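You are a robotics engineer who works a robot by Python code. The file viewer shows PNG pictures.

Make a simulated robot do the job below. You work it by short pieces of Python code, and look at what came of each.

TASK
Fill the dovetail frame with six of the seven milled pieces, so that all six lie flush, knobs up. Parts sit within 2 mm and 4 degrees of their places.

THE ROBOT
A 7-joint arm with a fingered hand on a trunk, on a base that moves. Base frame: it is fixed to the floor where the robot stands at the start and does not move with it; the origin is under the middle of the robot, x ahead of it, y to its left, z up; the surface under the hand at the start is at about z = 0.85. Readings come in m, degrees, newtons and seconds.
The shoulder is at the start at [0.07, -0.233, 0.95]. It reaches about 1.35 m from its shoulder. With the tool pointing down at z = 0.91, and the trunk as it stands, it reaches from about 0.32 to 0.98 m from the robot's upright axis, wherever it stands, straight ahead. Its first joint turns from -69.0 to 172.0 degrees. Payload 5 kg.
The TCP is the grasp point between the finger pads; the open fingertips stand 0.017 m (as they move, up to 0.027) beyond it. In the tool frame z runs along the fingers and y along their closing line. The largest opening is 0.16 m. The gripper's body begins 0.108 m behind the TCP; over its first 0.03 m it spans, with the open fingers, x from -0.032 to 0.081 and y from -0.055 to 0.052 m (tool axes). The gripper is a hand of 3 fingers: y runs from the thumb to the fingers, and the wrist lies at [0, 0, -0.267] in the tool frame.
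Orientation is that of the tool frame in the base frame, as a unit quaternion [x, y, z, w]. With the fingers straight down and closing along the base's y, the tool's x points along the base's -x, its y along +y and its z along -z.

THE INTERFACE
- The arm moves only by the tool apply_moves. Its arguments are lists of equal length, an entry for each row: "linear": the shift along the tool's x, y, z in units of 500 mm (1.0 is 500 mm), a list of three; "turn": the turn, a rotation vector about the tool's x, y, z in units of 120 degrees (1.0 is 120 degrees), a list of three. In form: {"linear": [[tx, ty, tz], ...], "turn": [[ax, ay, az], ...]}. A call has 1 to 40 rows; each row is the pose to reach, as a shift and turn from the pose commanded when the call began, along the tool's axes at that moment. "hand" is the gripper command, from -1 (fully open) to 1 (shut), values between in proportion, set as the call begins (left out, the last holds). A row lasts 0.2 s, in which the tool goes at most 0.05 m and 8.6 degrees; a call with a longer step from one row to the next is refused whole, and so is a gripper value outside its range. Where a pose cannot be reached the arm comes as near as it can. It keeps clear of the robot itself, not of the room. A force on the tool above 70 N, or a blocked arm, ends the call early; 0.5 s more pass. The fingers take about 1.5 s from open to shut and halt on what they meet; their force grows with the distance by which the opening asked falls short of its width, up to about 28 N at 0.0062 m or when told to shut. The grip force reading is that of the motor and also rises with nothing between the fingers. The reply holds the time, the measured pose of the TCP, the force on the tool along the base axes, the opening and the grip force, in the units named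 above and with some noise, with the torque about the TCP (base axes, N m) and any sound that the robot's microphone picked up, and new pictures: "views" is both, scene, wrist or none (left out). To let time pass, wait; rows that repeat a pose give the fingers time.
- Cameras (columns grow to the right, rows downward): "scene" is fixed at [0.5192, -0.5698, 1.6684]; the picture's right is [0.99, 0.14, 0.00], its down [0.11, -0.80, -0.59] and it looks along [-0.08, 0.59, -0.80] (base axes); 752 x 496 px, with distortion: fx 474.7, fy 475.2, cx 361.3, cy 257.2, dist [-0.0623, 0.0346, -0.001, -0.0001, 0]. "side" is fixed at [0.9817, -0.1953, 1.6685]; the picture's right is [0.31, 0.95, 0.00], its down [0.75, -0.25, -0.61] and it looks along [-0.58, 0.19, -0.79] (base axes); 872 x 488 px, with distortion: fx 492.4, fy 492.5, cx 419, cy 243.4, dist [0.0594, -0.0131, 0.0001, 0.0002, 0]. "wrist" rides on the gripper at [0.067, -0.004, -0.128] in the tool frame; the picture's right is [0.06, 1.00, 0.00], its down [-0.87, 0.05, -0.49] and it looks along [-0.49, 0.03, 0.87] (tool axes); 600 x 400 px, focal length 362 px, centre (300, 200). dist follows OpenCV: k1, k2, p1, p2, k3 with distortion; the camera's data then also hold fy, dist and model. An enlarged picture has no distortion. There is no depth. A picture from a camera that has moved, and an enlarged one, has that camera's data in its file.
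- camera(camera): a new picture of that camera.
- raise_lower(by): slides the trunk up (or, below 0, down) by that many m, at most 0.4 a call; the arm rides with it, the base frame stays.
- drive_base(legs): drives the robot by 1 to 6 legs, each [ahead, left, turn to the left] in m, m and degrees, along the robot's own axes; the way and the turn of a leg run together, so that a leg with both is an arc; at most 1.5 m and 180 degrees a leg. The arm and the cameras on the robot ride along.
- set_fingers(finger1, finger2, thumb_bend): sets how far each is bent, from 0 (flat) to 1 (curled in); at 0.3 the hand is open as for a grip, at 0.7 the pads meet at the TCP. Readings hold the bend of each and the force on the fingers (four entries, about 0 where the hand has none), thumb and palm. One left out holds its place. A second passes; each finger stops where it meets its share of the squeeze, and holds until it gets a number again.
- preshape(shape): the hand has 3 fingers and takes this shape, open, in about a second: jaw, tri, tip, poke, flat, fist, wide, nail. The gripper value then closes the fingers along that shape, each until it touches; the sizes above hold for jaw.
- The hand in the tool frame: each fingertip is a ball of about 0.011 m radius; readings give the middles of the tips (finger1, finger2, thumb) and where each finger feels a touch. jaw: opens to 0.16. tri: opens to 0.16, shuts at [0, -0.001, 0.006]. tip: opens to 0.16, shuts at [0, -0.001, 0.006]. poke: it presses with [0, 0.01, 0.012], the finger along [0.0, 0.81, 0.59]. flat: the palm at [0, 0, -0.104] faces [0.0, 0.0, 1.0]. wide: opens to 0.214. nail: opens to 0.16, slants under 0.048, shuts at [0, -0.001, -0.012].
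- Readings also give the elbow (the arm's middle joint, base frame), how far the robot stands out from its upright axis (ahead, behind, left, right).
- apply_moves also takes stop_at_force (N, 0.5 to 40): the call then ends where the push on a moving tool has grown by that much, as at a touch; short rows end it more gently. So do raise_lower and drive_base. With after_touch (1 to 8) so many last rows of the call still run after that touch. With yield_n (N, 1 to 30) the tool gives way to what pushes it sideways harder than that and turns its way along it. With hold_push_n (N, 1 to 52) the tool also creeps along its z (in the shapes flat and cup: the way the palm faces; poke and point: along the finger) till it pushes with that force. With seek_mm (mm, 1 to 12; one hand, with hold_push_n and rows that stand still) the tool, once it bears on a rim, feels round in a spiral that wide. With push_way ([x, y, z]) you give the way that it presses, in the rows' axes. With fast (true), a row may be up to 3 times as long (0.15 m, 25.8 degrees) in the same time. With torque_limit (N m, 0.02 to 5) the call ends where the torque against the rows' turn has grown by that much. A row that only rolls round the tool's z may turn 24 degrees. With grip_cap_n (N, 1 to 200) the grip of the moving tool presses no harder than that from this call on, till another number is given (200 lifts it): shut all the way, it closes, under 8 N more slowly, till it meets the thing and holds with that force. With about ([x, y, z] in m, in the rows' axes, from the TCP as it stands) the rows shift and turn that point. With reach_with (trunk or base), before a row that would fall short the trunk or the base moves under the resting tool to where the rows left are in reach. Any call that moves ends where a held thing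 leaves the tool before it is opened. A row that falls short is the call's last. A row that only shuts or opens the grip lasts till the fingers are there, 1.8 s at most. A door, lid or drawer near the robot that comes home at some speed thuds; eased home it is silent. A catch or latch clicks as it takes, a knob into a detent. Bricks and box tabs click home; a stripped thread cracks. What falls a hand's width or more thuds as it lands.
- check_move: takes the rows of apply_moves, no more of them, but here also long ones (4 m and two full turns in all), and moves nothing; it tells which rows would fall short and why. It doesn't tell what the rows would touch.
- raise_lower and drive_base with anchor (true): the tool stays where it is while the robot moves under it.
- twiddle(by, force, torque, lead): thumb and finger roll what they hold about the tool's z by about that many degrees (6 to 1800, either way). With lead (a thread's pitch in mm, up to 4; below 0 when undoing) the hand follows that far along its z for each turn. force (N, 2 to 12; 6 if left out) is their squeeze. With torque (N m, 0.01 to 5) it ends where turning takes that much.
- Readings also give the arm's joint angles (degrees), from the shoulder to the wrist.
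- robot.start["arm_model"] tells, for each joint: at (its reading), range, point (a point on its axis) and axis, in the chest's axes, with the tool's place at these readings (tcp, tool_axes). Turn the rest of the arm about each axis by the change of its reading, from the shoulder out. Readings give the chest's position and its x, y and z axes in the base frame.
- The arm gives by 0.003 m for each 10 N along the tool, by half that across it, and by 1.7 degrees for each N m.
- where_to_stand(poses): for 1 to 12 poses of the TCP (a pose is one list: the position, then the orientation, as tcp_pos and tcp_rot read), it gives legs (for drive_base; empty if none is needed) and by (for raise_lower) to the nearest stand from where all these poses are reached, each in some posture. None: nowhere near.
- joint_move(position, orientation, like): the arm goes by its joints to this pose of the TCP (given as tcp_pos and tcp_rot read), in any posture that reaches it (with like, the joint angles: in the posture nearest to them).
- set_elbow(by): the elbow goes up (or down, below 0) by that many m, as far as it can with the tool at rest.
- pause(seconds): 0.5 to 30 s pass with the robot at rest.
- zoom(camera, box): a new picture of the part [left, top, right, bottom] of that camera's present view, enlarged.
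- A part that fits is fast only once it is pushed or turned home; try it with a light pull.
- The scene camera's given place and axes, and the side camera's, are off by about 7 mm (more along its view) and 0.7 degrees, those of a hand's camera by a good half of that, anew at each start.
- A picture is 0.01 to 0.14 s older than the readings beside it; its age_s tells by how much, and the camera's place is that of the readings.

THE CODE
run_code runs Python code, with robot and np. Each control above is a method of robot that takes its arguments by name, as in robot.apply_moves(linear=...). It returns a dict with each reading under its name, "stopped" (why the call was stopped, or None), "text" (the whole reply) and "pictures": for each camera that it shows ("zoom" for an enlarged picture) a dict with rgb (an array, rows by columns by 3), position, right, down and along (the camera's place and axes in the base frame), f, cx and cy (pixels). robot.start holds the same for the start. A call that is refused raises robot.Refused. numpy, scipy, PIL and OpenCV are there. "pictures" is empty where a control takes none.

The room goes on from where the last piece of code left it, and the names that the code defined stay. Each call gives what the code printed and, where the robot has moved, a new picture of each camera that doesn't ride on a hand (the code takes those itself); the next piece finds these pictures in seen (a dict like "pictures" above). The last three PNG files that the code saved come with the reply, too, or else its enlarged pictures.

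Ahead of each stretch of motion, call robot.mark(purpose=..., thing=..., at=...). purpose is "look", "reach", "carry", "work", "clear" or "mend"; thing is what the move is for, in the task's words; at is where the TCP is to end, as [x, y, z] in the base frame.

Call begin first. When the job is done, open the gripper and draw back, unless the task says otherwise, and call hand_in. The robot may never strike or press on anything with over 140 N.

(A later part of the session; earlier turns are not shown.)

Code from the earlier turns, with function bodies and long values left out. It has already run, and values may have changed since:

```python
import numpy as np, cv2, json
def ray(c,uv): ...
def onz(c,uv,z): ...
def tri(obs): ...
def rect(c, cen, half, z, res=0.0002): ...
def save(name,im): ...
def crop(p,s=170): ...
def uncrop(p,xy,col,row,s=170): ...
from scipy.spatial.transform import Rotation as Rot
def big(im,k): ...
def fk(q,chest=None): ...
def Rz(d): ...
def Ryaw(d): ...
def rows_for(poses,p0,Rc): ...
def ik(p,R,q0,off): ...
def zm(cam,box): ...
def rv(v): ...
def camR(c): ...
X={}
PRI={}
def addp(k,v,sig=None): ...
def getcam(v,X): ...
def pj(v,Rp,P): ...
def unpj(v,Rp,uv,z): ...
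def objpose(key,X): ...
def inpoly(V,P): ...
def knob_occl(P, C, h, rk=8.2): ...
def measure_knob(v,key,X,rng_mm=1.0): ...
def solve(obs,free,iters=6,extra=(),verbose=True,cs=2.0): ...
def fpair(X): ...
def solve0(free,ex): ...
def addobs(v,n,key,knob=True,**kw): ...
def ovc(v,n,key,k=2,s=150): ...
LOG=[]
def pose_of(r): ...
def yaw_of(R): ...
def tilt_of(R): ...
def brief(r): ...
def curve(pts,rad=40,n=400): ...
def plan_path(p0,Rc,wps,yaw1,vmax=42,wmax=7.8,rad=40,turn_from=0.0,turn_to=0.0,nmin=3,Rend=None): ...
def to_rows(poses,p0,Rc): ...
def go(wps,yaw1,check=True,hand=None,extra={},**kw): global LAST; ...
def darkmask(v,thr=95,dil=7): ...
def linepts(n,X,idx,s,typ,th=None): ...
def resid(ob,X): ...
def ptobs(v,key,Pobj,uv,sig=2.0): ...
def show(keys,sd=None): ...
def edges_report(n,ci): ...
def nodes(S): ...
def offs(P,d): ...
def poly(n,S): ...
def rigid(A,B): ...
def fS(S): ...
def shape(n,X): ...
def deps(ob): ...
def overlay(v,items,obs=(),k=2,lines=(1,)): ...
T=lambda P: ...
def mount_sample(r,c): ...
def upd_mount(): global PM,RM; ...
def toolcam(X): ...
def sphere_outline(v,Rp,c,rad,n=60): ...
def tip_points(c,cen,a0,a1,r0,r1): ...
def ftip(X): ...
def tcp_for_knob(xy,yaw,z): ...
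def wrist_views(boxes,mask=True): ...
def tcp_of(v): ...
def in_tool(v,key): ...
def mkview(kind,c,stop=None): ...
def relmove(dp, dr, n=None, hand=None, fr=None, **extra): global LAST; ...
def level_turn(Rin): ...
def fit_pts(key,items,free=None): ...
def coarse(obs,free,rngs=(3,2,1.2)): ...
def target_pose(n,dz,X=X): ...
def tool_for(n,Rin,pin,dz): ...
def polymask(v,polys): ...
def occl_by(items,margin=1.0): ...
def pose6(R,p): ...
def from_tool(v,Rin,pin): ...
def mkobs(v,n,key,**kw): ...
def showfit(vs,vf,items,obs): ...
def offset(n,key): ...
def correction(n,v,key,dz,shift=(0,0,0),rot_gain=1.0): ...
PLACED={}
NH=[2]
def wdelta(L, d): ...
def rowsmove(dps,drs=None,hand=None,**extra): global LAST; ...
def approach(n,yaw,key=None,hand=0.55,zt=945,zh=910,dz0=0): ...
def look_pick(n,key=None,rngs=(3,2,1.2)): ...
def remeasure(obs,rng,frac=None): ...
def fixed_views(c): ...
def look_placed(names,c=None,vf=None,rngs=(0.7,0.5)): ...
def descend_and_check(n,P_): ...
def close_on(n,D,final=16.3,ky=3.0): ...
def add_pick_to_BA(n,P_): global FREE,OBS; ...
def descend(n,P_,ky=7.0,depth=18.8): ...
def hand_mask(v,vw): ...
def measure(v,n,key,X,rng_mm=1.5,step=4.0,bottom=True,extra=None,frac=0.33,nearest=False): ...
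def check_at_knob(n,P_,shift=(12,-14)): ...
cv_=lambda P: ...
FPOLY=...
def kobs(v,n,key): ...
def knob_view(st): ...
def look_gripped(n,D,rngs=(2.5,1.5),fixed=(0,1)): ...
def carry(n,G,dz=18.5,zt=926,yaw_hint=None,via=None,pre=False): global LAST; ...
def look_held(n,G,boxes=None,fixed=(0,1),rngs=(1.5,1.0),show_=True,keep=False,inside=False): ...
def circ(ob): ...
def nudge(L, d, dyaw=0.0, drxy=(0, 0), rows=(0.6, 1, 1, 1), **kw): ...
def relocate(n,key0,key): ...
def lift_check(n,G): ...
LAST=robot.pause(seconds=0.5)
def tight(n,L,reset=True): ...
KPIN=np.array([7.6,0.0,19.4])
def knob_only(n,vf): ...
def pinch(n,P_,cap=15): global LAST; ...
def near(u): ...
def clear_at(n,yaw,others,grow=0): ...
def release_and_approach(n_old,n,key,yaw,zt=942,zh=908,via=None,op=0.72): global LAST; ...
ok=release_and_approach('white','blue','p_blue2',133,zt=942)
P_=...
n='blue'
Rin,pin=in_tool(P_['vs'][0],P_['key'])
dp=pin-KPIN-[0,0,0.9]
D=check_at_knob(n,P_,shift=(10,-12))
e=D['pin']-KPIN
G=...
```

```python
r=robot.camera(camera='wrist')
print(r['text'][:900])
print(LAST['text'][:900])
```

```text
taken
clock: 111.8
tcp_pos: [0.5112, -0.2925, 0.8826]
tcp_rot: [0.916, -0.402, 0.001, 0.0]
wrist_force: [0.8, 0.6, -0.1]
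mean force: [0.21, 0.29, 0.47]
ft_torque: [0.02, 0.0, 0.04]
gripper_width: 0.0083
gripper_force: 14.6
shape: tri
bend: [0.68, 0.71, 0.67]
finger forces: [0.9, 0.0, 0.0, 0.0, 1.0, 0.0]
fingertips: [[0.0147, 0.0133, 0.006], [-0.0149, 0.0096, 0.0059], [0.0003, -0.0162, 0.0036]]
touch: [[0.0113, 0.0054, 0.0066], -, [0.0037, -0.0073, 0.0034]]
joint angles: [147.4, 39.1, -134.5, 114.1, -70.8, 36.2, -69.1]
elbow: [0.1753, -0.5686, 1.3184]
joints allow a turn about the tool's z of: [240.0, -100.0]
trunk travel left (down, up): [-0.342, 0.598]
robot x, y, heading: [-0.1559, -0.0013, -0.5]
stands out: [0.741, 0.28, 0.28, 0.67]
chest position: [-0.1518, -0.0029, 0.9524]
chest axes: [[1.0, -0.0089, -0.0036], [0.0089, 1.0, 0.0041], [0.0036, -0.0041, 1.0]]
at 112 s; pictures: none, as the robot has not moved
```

```python
rowsmove([np.zeros(3)]*2,hand=1,grip_cap_n=18)
```

```text
t 112.4 p [ 511.1 -292.6  882.7] yaw 132.61 tilt [-0.05 -0.1 ] F [-0.8, 0.5, -0.6] T [-0.11, 0.02, -0.02] w 0.0069 gf 18.5 stopped None
   tips [[14.7, 13.3, 6.0], [-15.7, 0.7, 1.6], [0.3, -13.1, 2.1]] ff [10.5, 0.0, 0.0, 0.1, 11.5, 0.0] q [147.4, 39.1, -134.5, 114.1, -70.9, 36.2, -69.1]
    {'mean force': [-0.71, 0.27, 0.02], 'touch': [[0.0111, 0.0072, 0.0059], None, [0.0026, -0.0051, 0.003]], "joints allow a turn about the tool's z of": [240.0, -100.0]}
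at 112 s; pictures: scene, side
```

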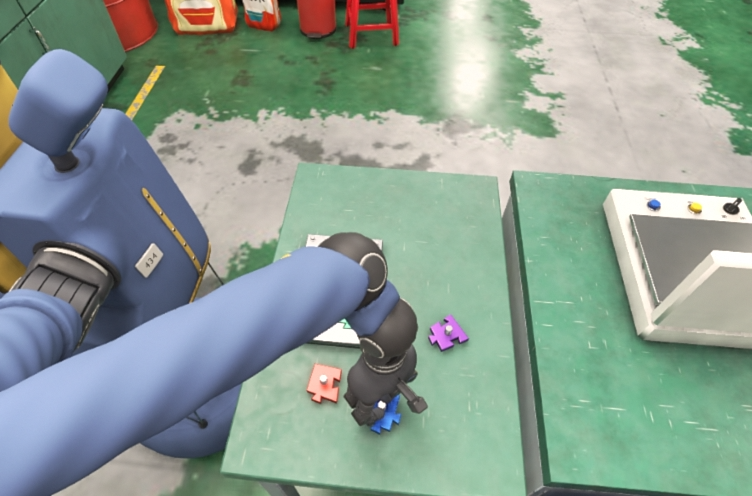

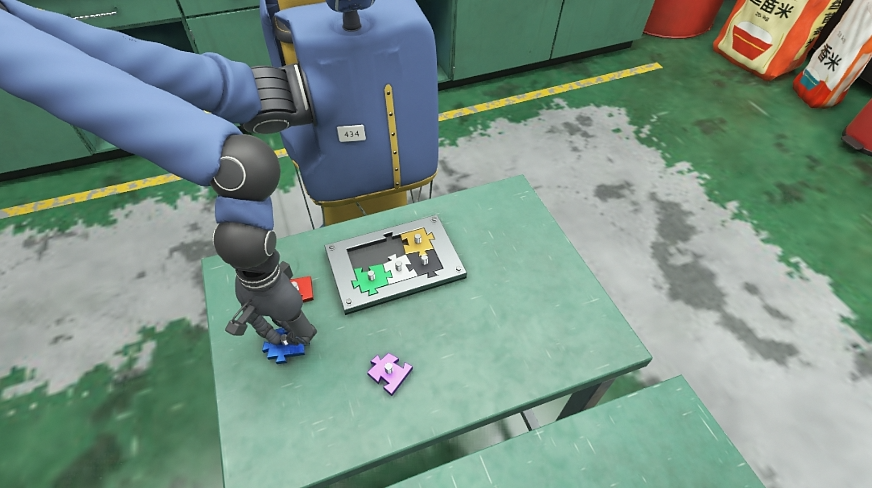

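```python
G0=G
G=look_gripped('blue',G0,rngs=(4,3,2,1.2))
print(Rot.from_matrix(G['Rin']@G0['Rin'].T).as_rotvec(degrees=True),G['pin']-G0['pin'])
```

```text
n 226 median |r| 0.47 inl 0.91
n 227 median |r| 0.53 inl 0.94
n 231 median |r| 0.50 inl 0.96
[ 514.85 -297.09  169.27  863.43    1.2    -0.7 ] [0.05 0.03 0.07 0.09 0.15 0.1 ] 
 in hand [ 7.06  1.63 19.  ] [  0.46   1.32 -57.28] stop [-0.89  0.06 -0.    0.11  0.13  0.06]
[ 1.41 -0.73 -6.14] [-0.26  1.89 -0.95]
at 112 s; pictures: a.png, b.png
```

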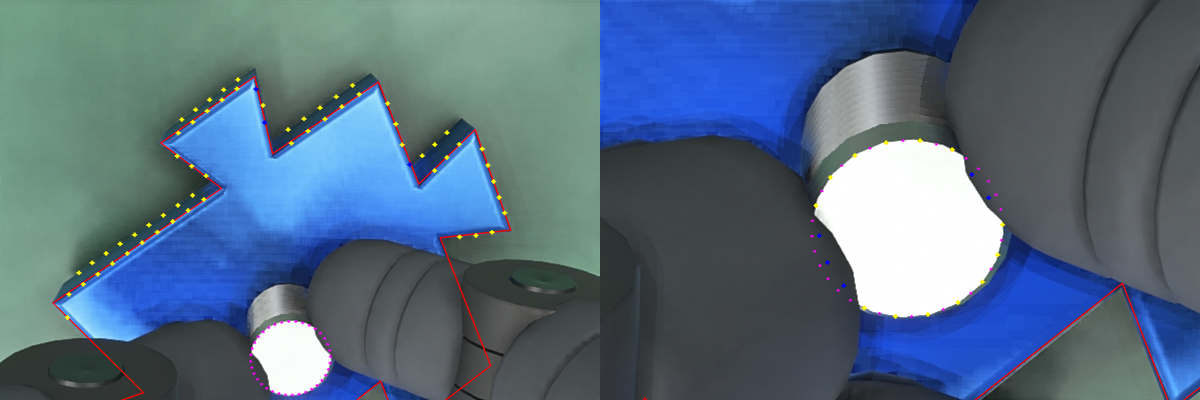

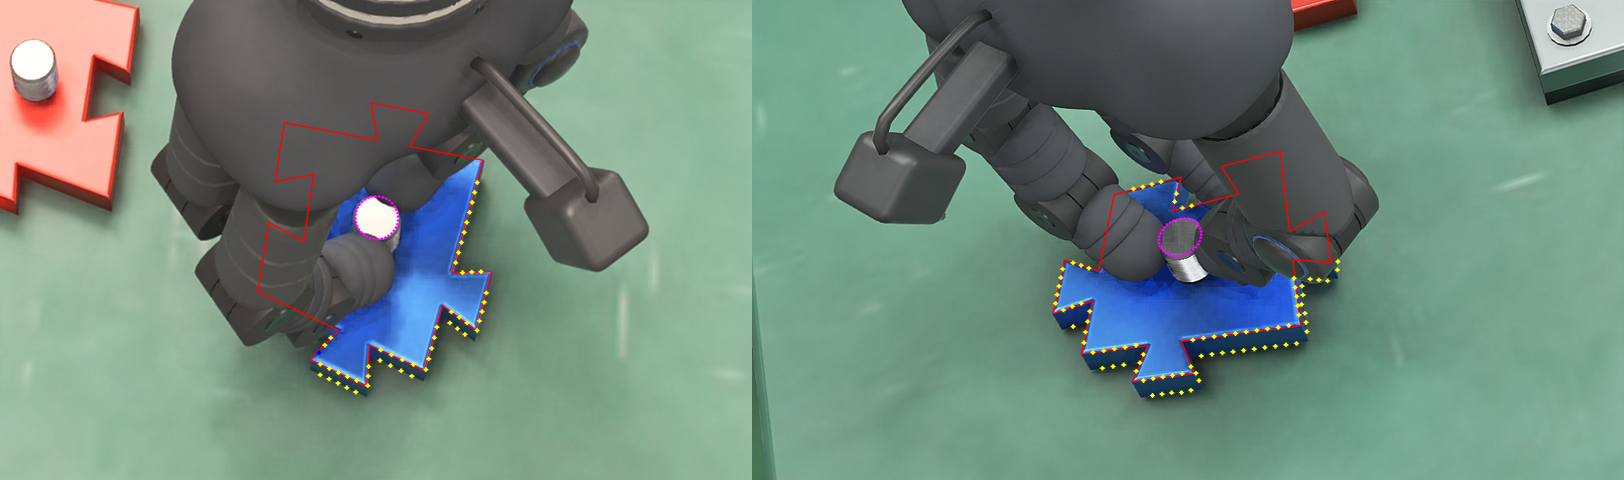

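```python
G0=G
G,ok=lift_check('blue',G0); print(ok)
Rt,pt=tool_for('blue',G['Rin'],G['pin'],18.5); print(pt,yaw_of(Rt),tilt_of(Rt))
```

```text
t 113.7 p [ 511.3 -291.9  892.8] yaw 132.61 tilt [-0.05 -0.1 ] F [-0.4, -0.6, -1.5] T [0.0, -0.02, -0.05] w 0.0062 gf 18.4 stopped None
   tips [[14.7, 13.3, 6.0], [-15.7, 0.7, 1.6], [0.3, -13.1, 2.1]] ff [10.7, 0.0, 0.1, 0.0, 11.9, 0.1] q [147.9, 38.9, -134.3, 113.6, -71.5, 37.1, -69.6]
    {'touch': [[0.0119, 0.0073, 0.0047], None, [0.004, -0.0049, 0.0043]], "joints allow a turn about the tool's z of": [240.0, -100.0]}
n 221 median |r| 2.27 inl 0.56
n 223 median |r| 0.74 inl 0.91
n 227 median |r| 0.53 inl 0.96
[ 515.26 -295.97  171.11  873.24    3.96   -1.66] [0.05 0.03 0.06 0.09 0.15 0.11] 
 in hand [ 6.8   1.08 19.17] [  1.77   3.9  -57.14] stop [ 0.53  0.74 -0.52  0.14  0.08  0.05]
moved in hand [ 2.61 -1.22 -1.85] [-0.26 -0.55  0.16]
True
[374.87 -69.67 907.67] -37.02195160817993 [ 4.18 -0.93]
at 114 s; pictures: scene, side, a.png, b.png
```

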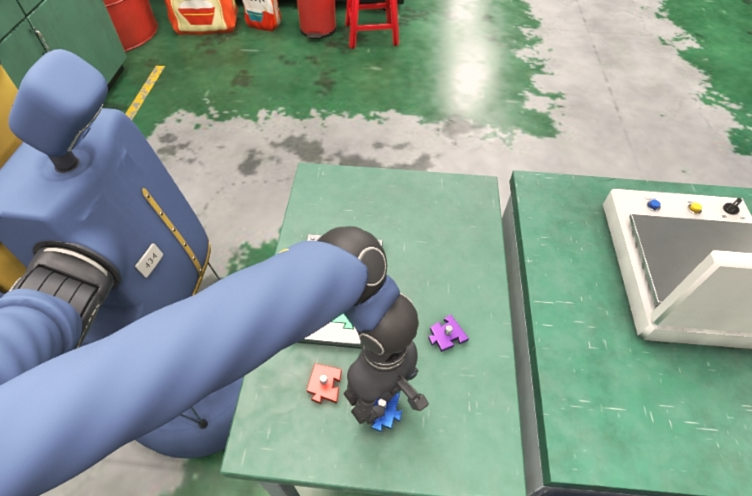

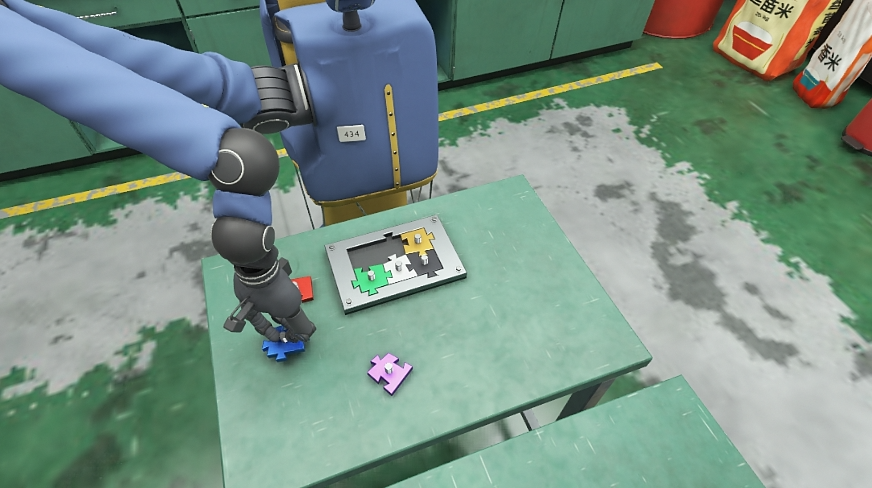

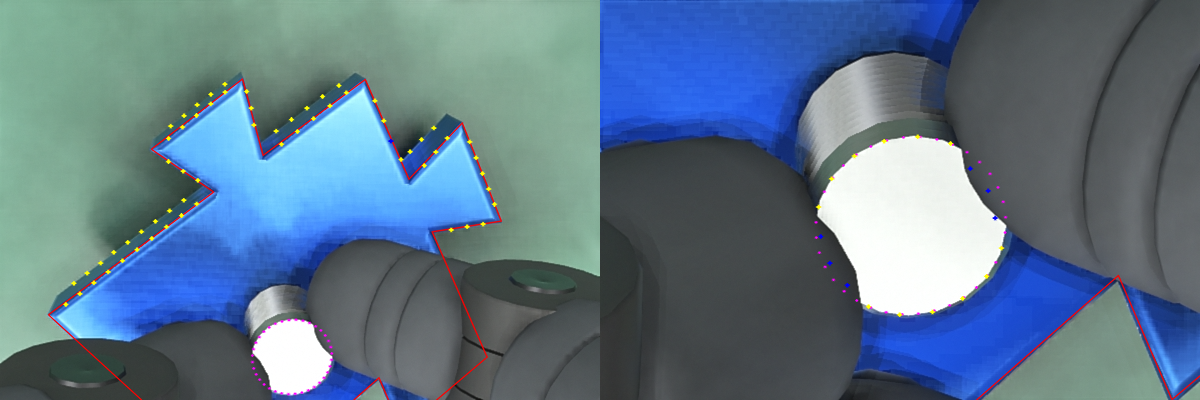

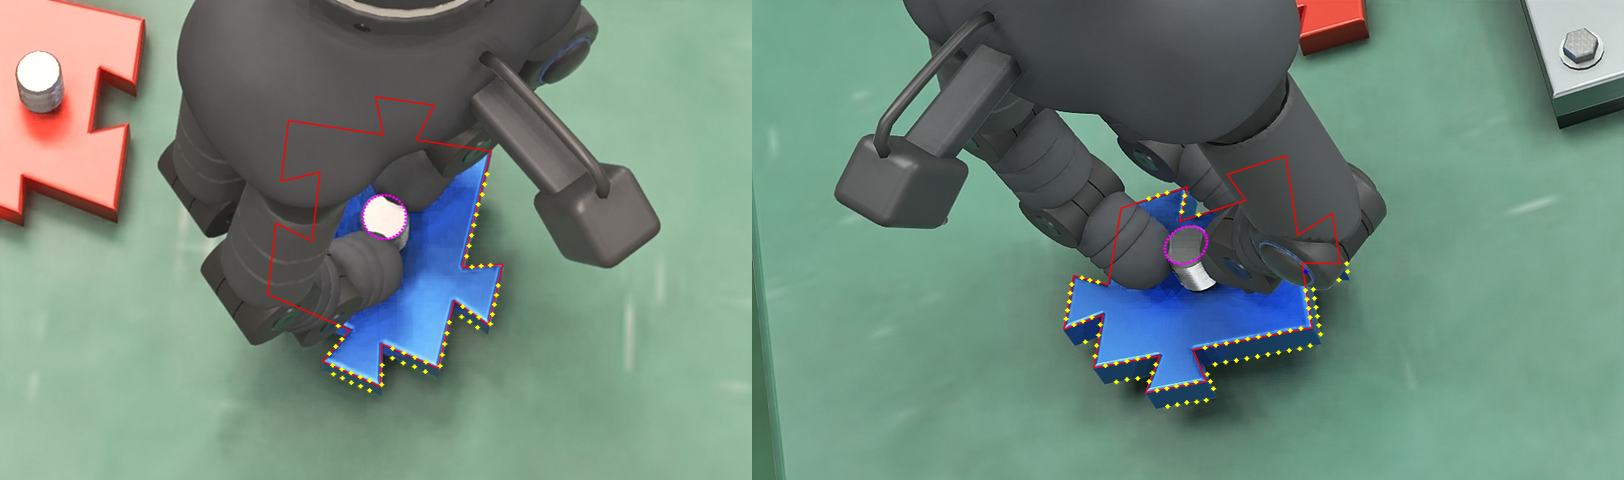

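```python
ok=carry('blue',G,zt=940,yaw_hint=-37)
print(ok)
L=look_held('blue',G,rngs=(1.5,1.0))
```

```text
[374.87 -69.67 907.67] -37.02195160817993 [ 4.18 -0.93]
rows 29
t 119.7 p [375.4 -69.6 908.3] yaw -37.12 tilt [ 4.49 -1.03] F [0.7, -0.5, -2.3] T [0.0, -0.01, 0.01] w 0.0045 gf 18.4 stopped None
   tips [[15.0, 13.3, 5.6], [-14.9, -0.8, 2.2], [0.0, -12.9, 3.9]] ff [12.4, 0.0, 0.1, 0.0, 14.1, 0.0] q [140.0, 33.2, -106.5, 128.7, -67.2, 38.0, 135.5]
    {'touch': [[0.0127, 0.0064, 0.0051], None, [0.0033, -0.0045, 0.0041]], "joints allow a turn about the tool's z of": [30.0, -310.0]}
True
n 69 median |r| 2.56 inl 0.58
offset by held pose [-1.55  0.24 18.7 ] [0.84 0.08 0.83]
n 165 median |r| 1.42 inl 0.70
n 247 median |r| 1.16 inl 0.81
offset [-1.51  1.21 16.93] [0.62 0.09 1.21] sd [0.03 0.04 0.05 0.06 0.08 0.09] 
 in hand [ 6.95  0.79 20.63] [  1.68   3.84 -57.15] moved [ 0.15 -0.29  1.46] [-0.04  0.13 -0.67] stop [ 0.51  0.25 -0.55  0.   -0.06  0.67]
at 120 s; pictures: scene, side, a.png, b.png
```

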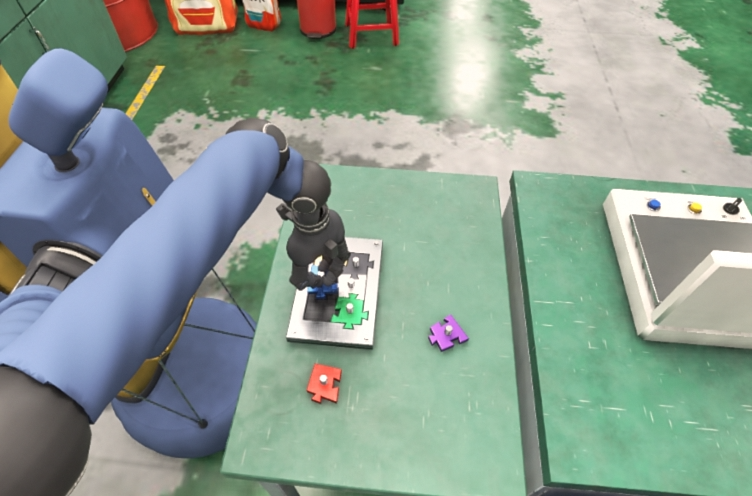

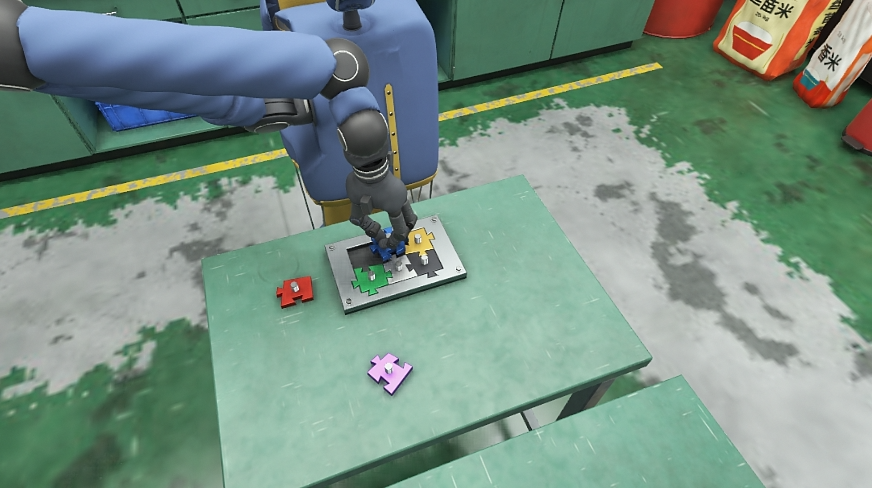

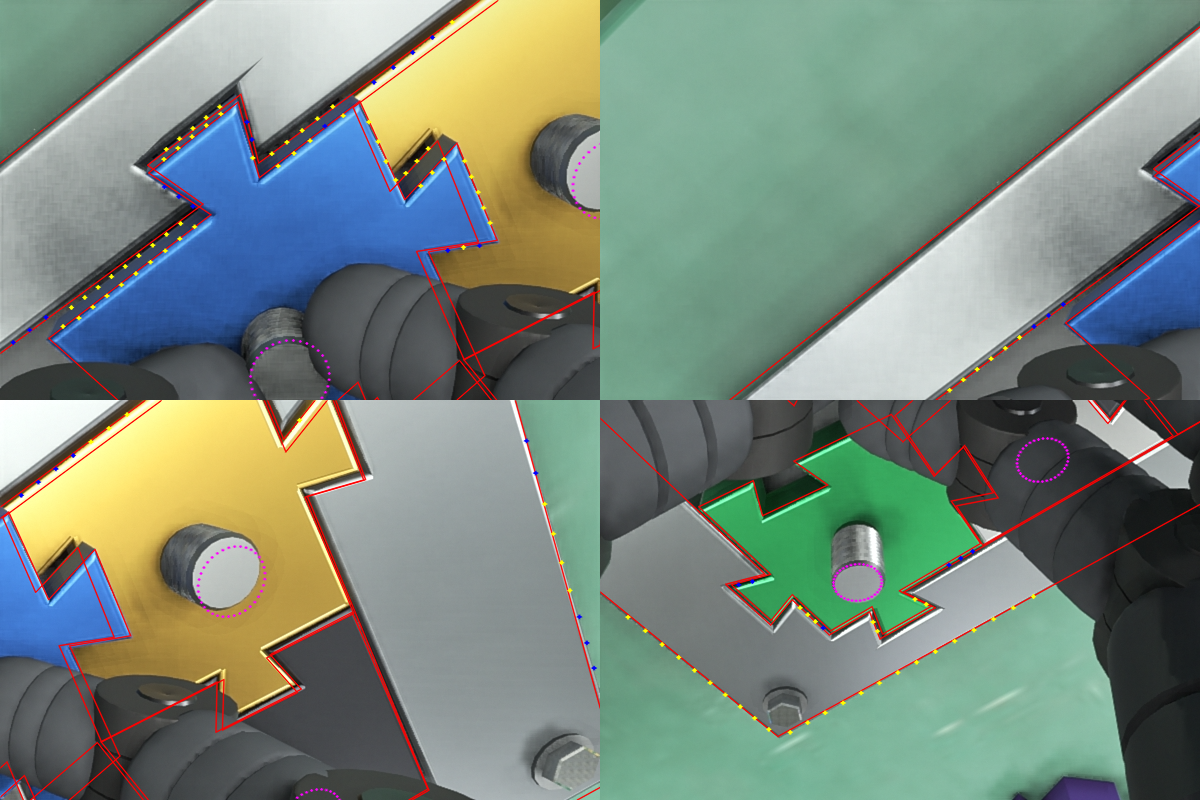

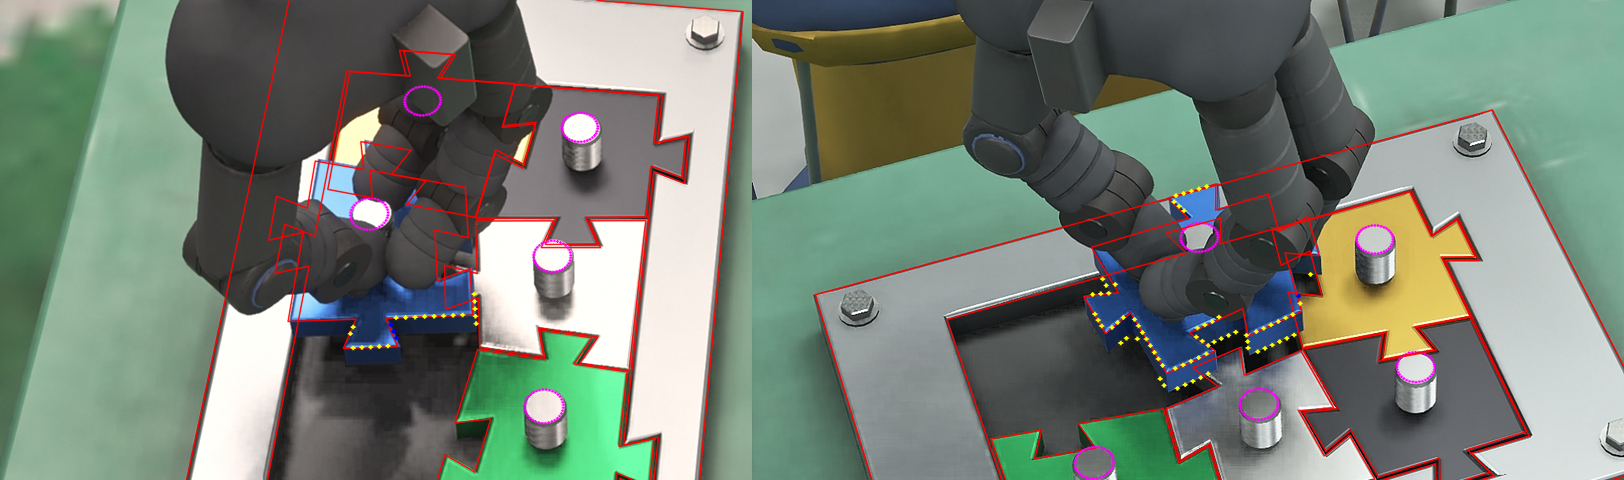

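```python
for m in PLACED: print(m,X['q_'+m],offset(m,'q_'+m))
vf=fixed_views(target_pose('white',0)[1])
for m in ('white','green','black'): knob_only(m,vf)
```

```text
green [ 434.03 -117.06    1.92  869.99] (array([-0.49,  0.41, -0.36]), array([0.  , 0.  , 0.34]))
black [430.78  -7.23   2.09 870.84] (array([-0.19,  0.17,  0.5 ]), array([0.  , 0.  , 0.52]))
yellow [375.75  -3.26   1.81 871.4 ] (array([ 0.65, -0.18,  1.05]), array([0.  , 0.  , 0.24]))
white [428.72 -60.32   1.57 870.34] (array([0., 0., 0.]), array([ 0.,  0., -0.]))
white knob-only offset [0.31 0.16 0.42] [18, 18] [np.float64(0.2), np.float64(0.41)]
green knob-only offset [-0.12  0.03  0.36] [18, 18] [np.float64(0.19), np.float64(0.58)]
black knob-only offset [ 0.4  -0.09  0.25] [18, 18] [np.float64(0.19), np.float64(0.24)]
at 120 s; pictures: 532_zoom.png, 533_zoom.png
```

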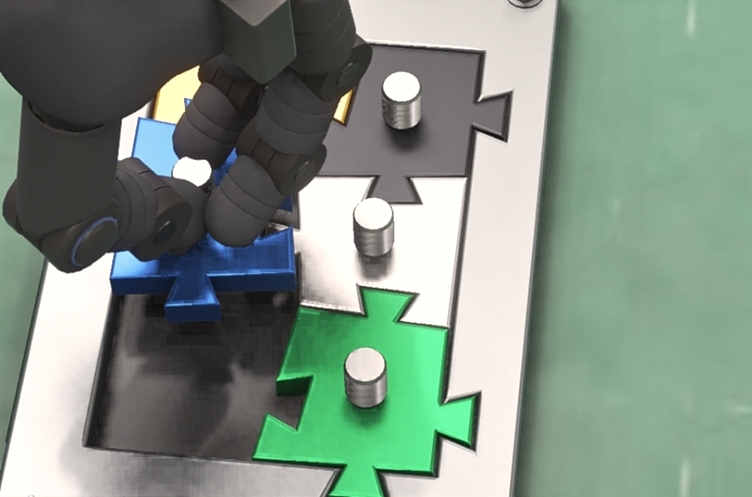

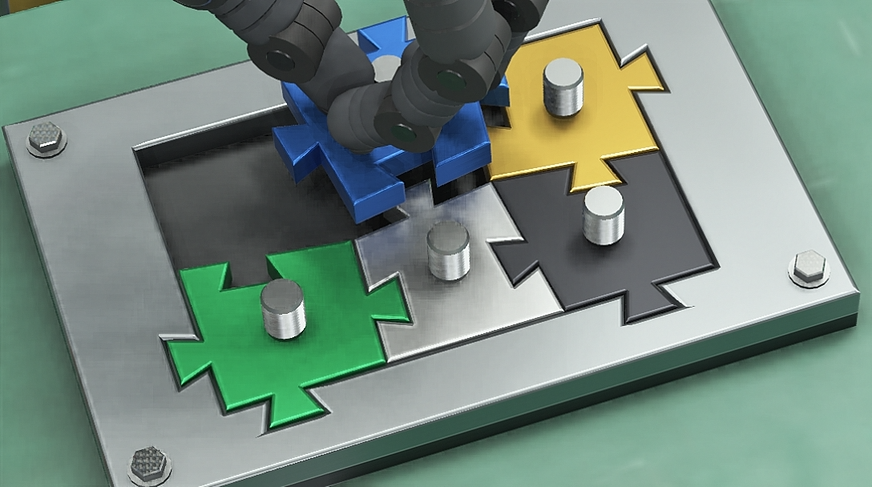

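```python
def setq(m,d,yaw):
    Rf,pf=target_pose(m,0); p=pf+Rf@np.array(d); X['q_'+m][:]=[p[0],p[1],X['p_frame'][2]+yaw,p[2]]
setq('white',(0.31,0.16,0.35),0.35); setq('green',(-0.12,0.03,0.35),0.4); setq('black',(0.4,-0.09,0.3),0.3); setq('yellow',(0.5,0,0.3),0.2)
def refit(n,L,G,knobs,sig=(.3,.3,.3,.3,.3,.5),fixed=(0,1)):
    vs,vf,key,st=L['vs'],L['vf'],L['key'],L['st']
    # 1. in-hand pose, wrist only
    X[st][:]=0; X[key]=from_tool(vs[0],G['Rin'],G['pin']); PRI[key]=(X[key].copy(),np.array([1,1,2,.25,.3,.3]))
    ow=[mkobs(vs[0],n,key,step=3,bottom=True),kobs(L['vk'],n,key)]
    for rg in (1.2,0.8,0.6): remeasure(ow,rg); solve(ow,[key],verbose=rg<0.7)
    Rin,pin=in_tool(vs[0],key); print('in hand',pin,Rin[:,2]*57.3,'moved',pin-G['pin'],Rot.from_matrix(Rin@G['Rin'].T).as_rotvec(degrees=True))
    return Rin,pin,ow
Rin,pin,ow=refit('blue',L,G,None)
vs,vf,key,st=L['vs'],L['vf'],L['key'],L['st']
print(PRI.get(st), X['c_wrist'])
ims=[overlay(v,[('blue',key),('frame','p_frame'),('outer','p_frame')]+list(PLACED.items()),ow,k=1) for v in vs]
save('a.png',np.vstack([np.hstack(ims[i:i+2]) for i in (0,2)]))
```

```text
n 81 median |r| 0.75 inl 0.89
in hand [ 7.09  0.58 19.15] [  1.41   3.79 -57.16] moved [ 0.28 -0.5  -0.02] [-0.09  0.41 -0.75]
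(array([0., 0., 0., 0., 0., 0.]), array([0.6 , 0.6 , 0.6 , 0.12, 0.12, 0.12])) [-0.59  2.2   2.19  0.05  0.03 -0.02]
at 120 s; pictures: a.png
```

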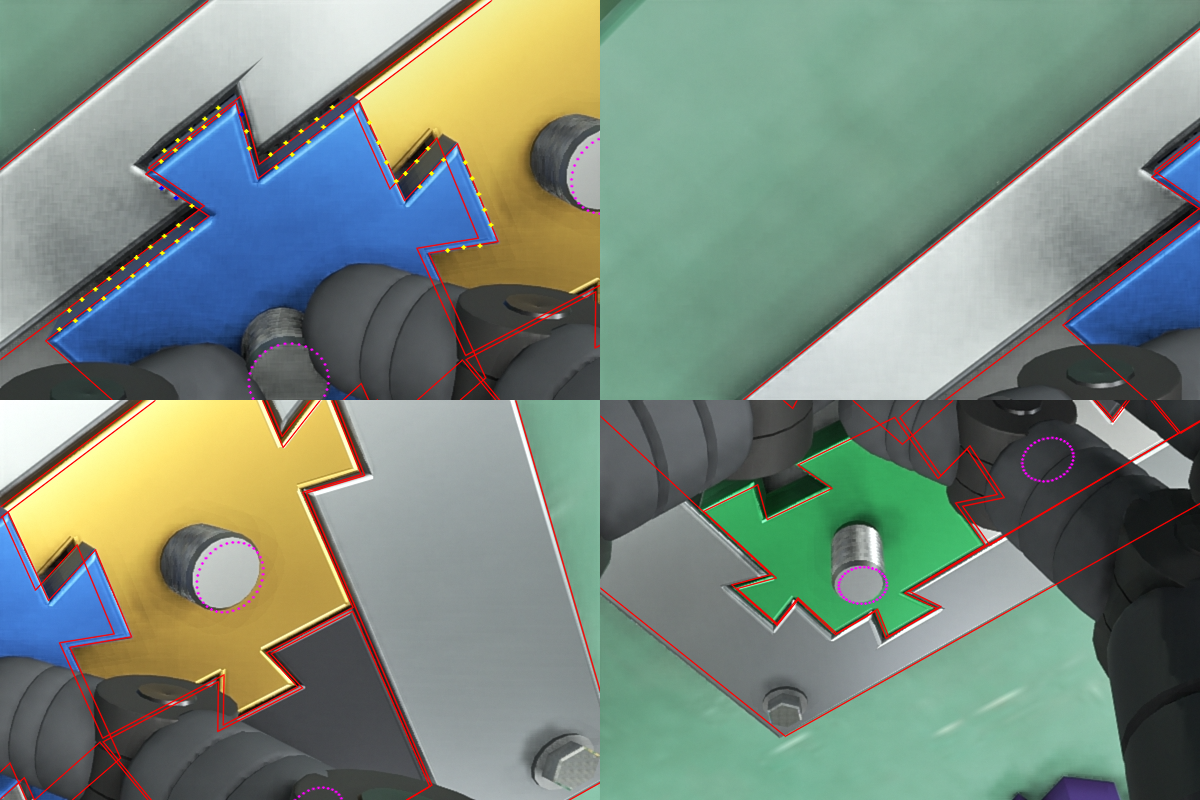

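```python
def joint(n,L,Rin,pin,marks,edges=(),loose=(1.5,1.5,1.5,.4,.4,.6),inside=False):
    vs,vf,key,st=L['vs'],L['vf'],L['key'],L['st']
    PRI[st]=(np.zeros(6),np.array(loose))
    ko=[kobs(vs[i],m,'q_'+m) for i,m in marks]
    X[key]=from_tool(vs[0],Rin,pin)
    oc=lambda m:occl_by([(n,key)]+[(a,b) for a,b in PLACED.items() if a!=m],-0.5)
    oo=[mkobs(v,'outer','p_frame',extra=occl_by([(n,key)]+list(PLACED.items())),step=7,bottom=False) for v in vs]
    oe=[mkobs(vs[i],m,'q_'+m,extra=oc(m),step=4,bottom=False,nearest=True) for i,m in edges]
    for rg in (1.0,1.0,0.8): remeasure(ko+oo,rg); solve(ko+oo,[st],verbose=False)
    for rg in (0.6,0.5): remeasure(ko+oo+oe,rg); solve(ko+oo+oe,[st],verbose=rg<0.55)
    X[key]=from_tool(vs[0],Rin,pin)
    print('stop',X[st],'\noffset by wrist',*offset(n,key))
    print([ (o['n'],len(o['M']),round(float(np.median(np.abs(resid(o,X)))),2)) for o in ko+oo+oe if len(o['M'])])
    # the fixed cameras alone
    addp('tmpf',X[key].copy(),[3,3,3,3,.3,.3]); of=[mkobs(v,n,'tmpf',step=3,bottom=not inside) for v in vf]
    for rg in (1.0,0.7,0.5): remeasure(of,rg); sd=solve(of,['tmpf'],verbose=rg<0.55)
    print('offset by fixed',*offset(n,'tmpf'),'sd',sd['tmpf'])
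    ims=[overlay(v,[(n,key),('frame','p_frame'),('outer','p_frame')]+list(PLACED.items()),ko+oo+oe,k=1) for v in vs]
    save('a.png',np.vstack([np.hstack(ims[i:i+2]) for i in (0,2)]))
    save('b.png',np.hstack([overlay(v,[(n,'tmpf')],of,k=1)[:480] for v in vf]))
    L.update(Rin=Rin,pin=pin)
joint('blue',L,Rin,pin,[(2,'yellow'),(3,'green')],[(2,'yellow'),(3,'green'),(0,'yellow')])
```

```text
n 177 median |r| 0.82 inl 0.86
stop [ 1.17  0.28 -0.06  0.11  0.11  0.05] 
offset by wrist [-1.09  1.11 18.92] [0.94 0.42 0.69]
[('yellow', 18, 0.44), ('green', 18, 0.36), ('outer', 5, 1.62), ('outer', 17, 1.25), ('outer', 9, 0.54), ('outer', 23, 1.5), ('yellow', 30, 1.07), ('green', 49, 0.9), ('yellow', 8, 0.97)]
n 98 median |r| 0.47 inl 0.99
offset by fixed [-0.59  1.23 18.07] [ 1.36 -0.24  0.55] sd [0.08 0.05 0.1  0.11 0.16 0.1 ]
at 120 s; pictures: a.png, b.png
```

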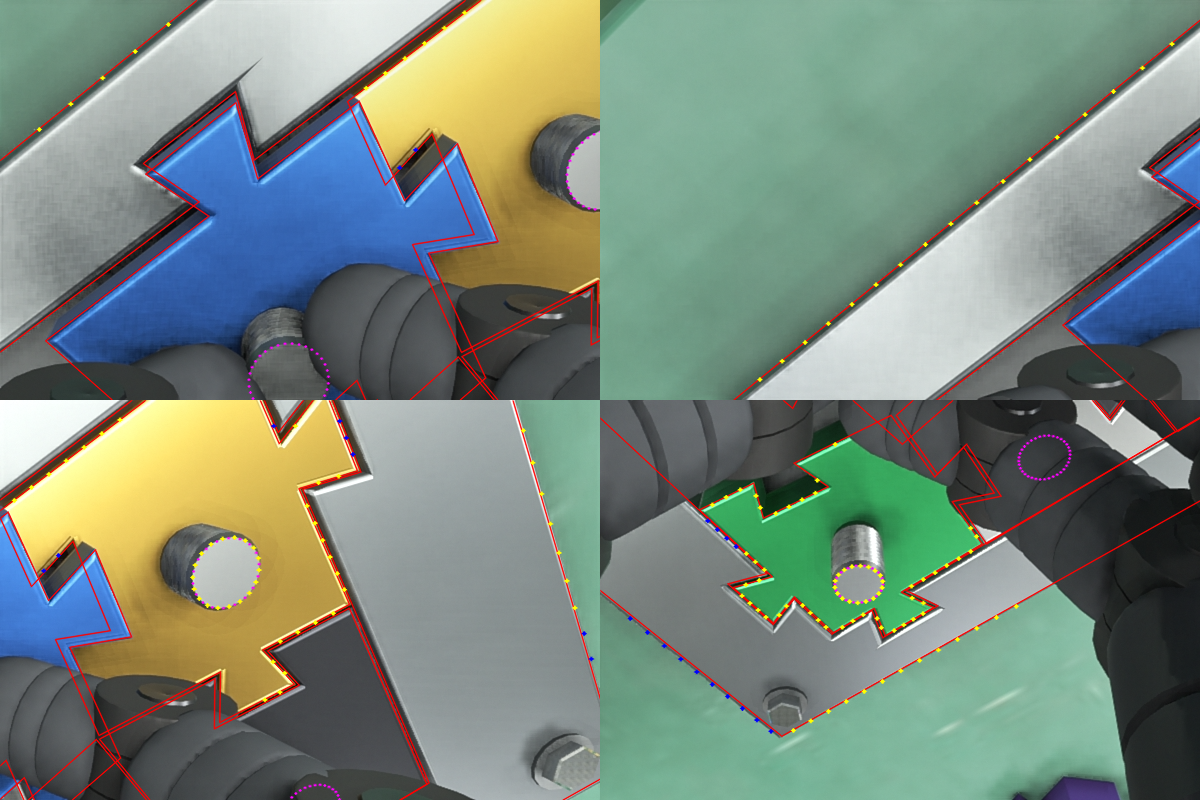

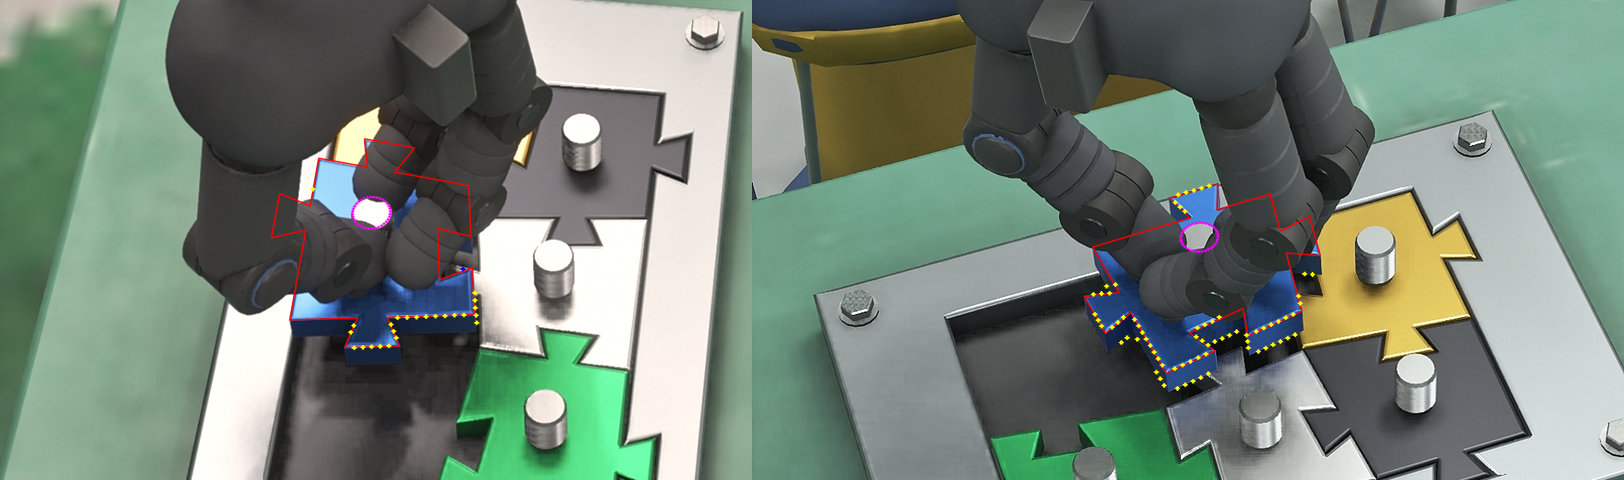

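```python
def grab(n,G):
    vs=wrist_views([[190,10,430,170],[0,0,270,180],[330,0,600,180],[160,210,445,400]],mask=False); st=vs[0]['stop']
    for v in vs: v['mask']=polymask(v,[FPOLY])
    vk=knob_view(st); NH[0]+=1; key='h%d'%NH[0]
    addp(key,from_tool(vs[0],G['Rin'],G['pin']),[10,10,10,5,5,5])
    vf=fixed_views(objpose(key,X)[1])
    for v in vf:
        im=v['img']; grey=(im.max(2)-im.min(2))<28
        v['mask']=hand_mask(v,vs[0])|(cv2.dilate((grey&(im.max(2)<125)&(cv2.dilate(hand_mask(v,vs[0]).astype(np.uint8),np.ones((31,31),np.uint8))>0)).astype(np.uint8),np.ones((5,5),np.uint8))>0)
    return dict(vs=vs,vk=vk,vf=vf,key=key,st=st,Rin=G['Rin'],pin=G['pin'])
nudge(L,[1.1,-1.1,-4.9],-0.5,drxy=(-1.0,-0.1),rows=(0.6,1,1,1))
L2=grab('blue',L); Rin,pin,ow=refit('blue',L2,L,None)
X[L2['st']][:]=X[L['st']]
joint('blue',L2,Rin,pin,[(2,'yellow'),(3,'green')],[(2,'yellow'),(3,'green'),(0,'yellow')])
```

```text
t 120.6 p [373.9 -70.5 901.7] yaw -37.49 tilt [ 3.37 -1.14] F [-0.2, -1.1, -0.7] T [-0.01, 0.01, 0.0] w 0.0045 gf 18.1 stopped None
   tips [[15.0, 13.3, 5.6], [-14.9, -0.8, 2.2], [0.0, -12.9, 3.9]] ff [12.6, 0.0, 0.0, 0.0, 14.0, 0.1] q [140.1, 32.5, -106.9, 128.8, -67.7, 37.6, 135.9]
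    {'mean force': [0.05, -0.31, -1.06], 'touch': [[0.0112, 0.0067, 0.006], None, [0.0032, -0.0053, 0.0039]], "joints allow a turn about the tool's z of": [30.0, -310.0]}
n 81 median |r| 1.12 inl 0.78
in hand [ 7.13  0.71 19.25] [  1.04   3.41 -57.19] moved [0.04 0.13 0.11] [-0.37  0.38 -0.13]
n 154 median |r| 0.86 inl 0.96
stop [ 1.54 -0.97 -0.23  0.28  0.   -0.04] 
offset by wrist [-0.92 -1.11 13.86] [0.35 0.17 0.45]
[('yellow', 18, 0.9), ('green', 18, 0.4), ('outer', 3, 0.26), ('outer', 24, 1.12), ('yellow', 31, 0.75), ('green', 51, 1.47), ('yellow', 9, 0.3)]
n 116 median |r| 0.39 inl 1.00
offset by fixed [-0.72 -1.09 13.22] [ 0.14 -0.24  0.1 ] sd [0.06 0.05 0.09 0.1  0.16 0.1 ]
at 121 s; pictures: scene, side, a.png, b.png
```

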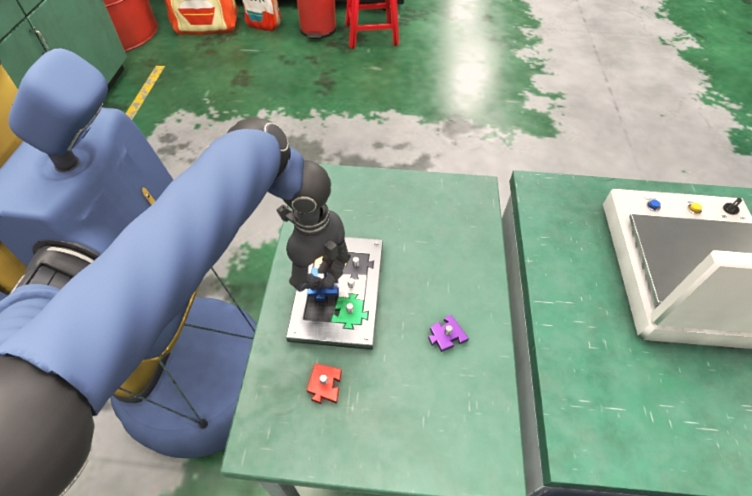

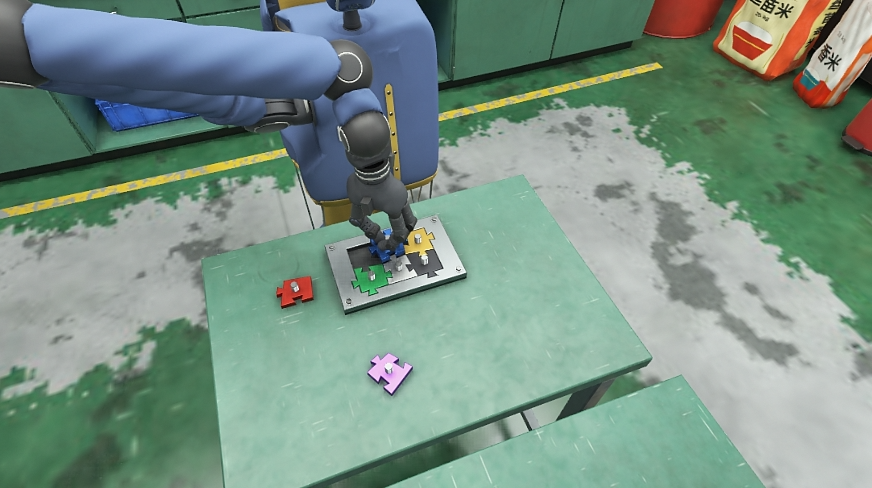

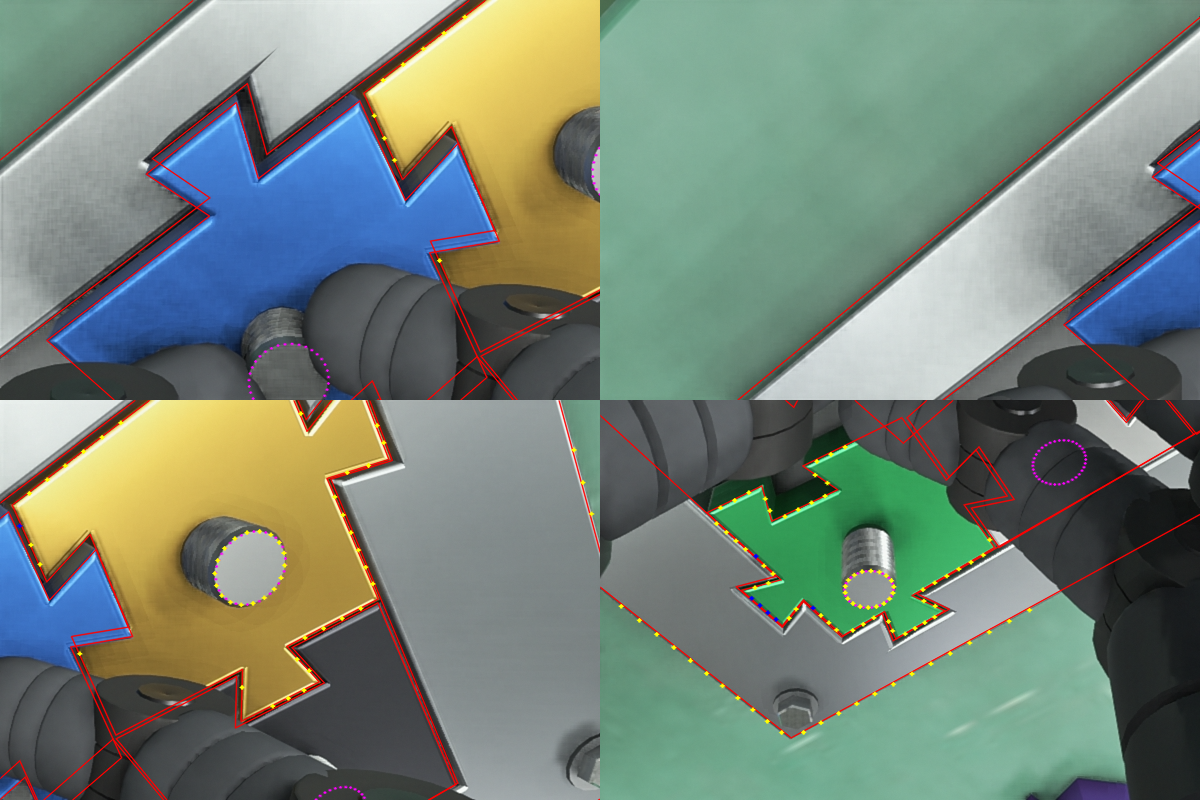

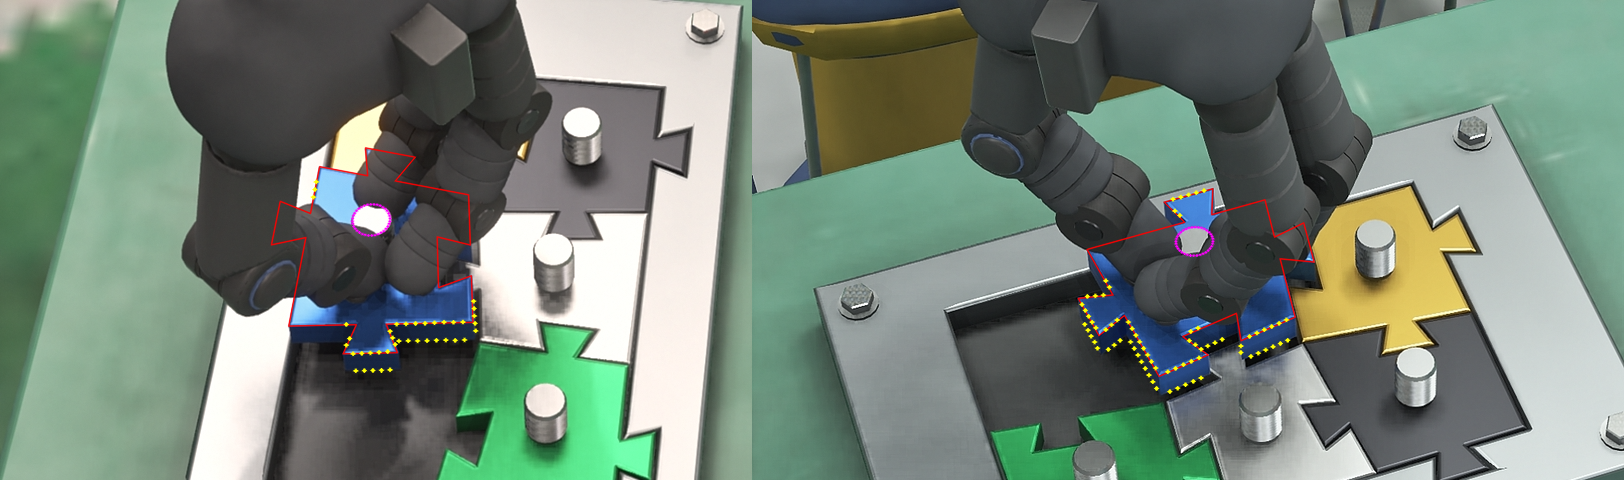

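```python
L=L2
nudge(L,[1.0,1.05,-0.2],0,rows=(1,1,1))
L2=grab('blue',L); Rin,pin,ow=refit('blue',L2,L,None)
X[L2['st']][:]=X[L['st']]
joint('blue',L2,Rin,pin,[(2,'yellow'),(3,'green')],[(2,'yellow'),(3,'green'),(0,'yellow')])
```

```text
t 121.3 p [374.5 -69.8 903.6] yaw -37.49 tilt [ 3.37 -1.14] F [0.6, 0.4, -1.0] T [0.01, -0.04, 0.02] w 0.0045 gf 17.8 stopped None
   tips [[15.0, 13.3, 5.6], [-14.9, -0.8, 2.2], [0.0, -12.9, 3.9]] ff [12.5, 0.1, 0.0, 0.1, 14.0, 0.0] q [140.0, 32.4, -106.9, 128.7, -67.8, 37.7, 135.9]
    {'mean force': [0.19, 0.53, -1.33], 'touch': [[0.0117, 0.0069, 0.0054], None, [0.0033, -0.0048, 0.0037]], "joints allow a turn about the tool's z of": [30.0, -310.0]}
n 81 median |r| 0.71 inl 0.89
in hand [ 7.01  0.66 19.57] [  0.99   3.54 -57.18] moved [-0.12 -0.05  0.32] [0.13 0.05 0.08]
n 169 median |r| 0.86 inl 0.87
stop [ 0.94 -0.53  0.17  0.06  0.15 -0.02] 
offset by wrist [-0.27  0.13 14.48] [0.13 0.47 0.27]
[('yellow', 18, 0.38), ('green', 18, 0.48), ('outer', 4, 1.9), ('outer', 17, 1.41), ('outer', 4, 0.29), ('outer', 23, 1.51), ('yellow', 29, 0.94), ('green', 49, 0.91), ('yellow', 7, 0.55)]
n 110 median |r| 0.39 inl 1.00
offset by fixed [ 0.11  0.12 13.78] [ 0.05 -0.22  0.19] sd [0.07 0.05 0.1  0.11 0.16 0.1 ]
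at 121 s; pictures: scene, side, a.png, b.png
```

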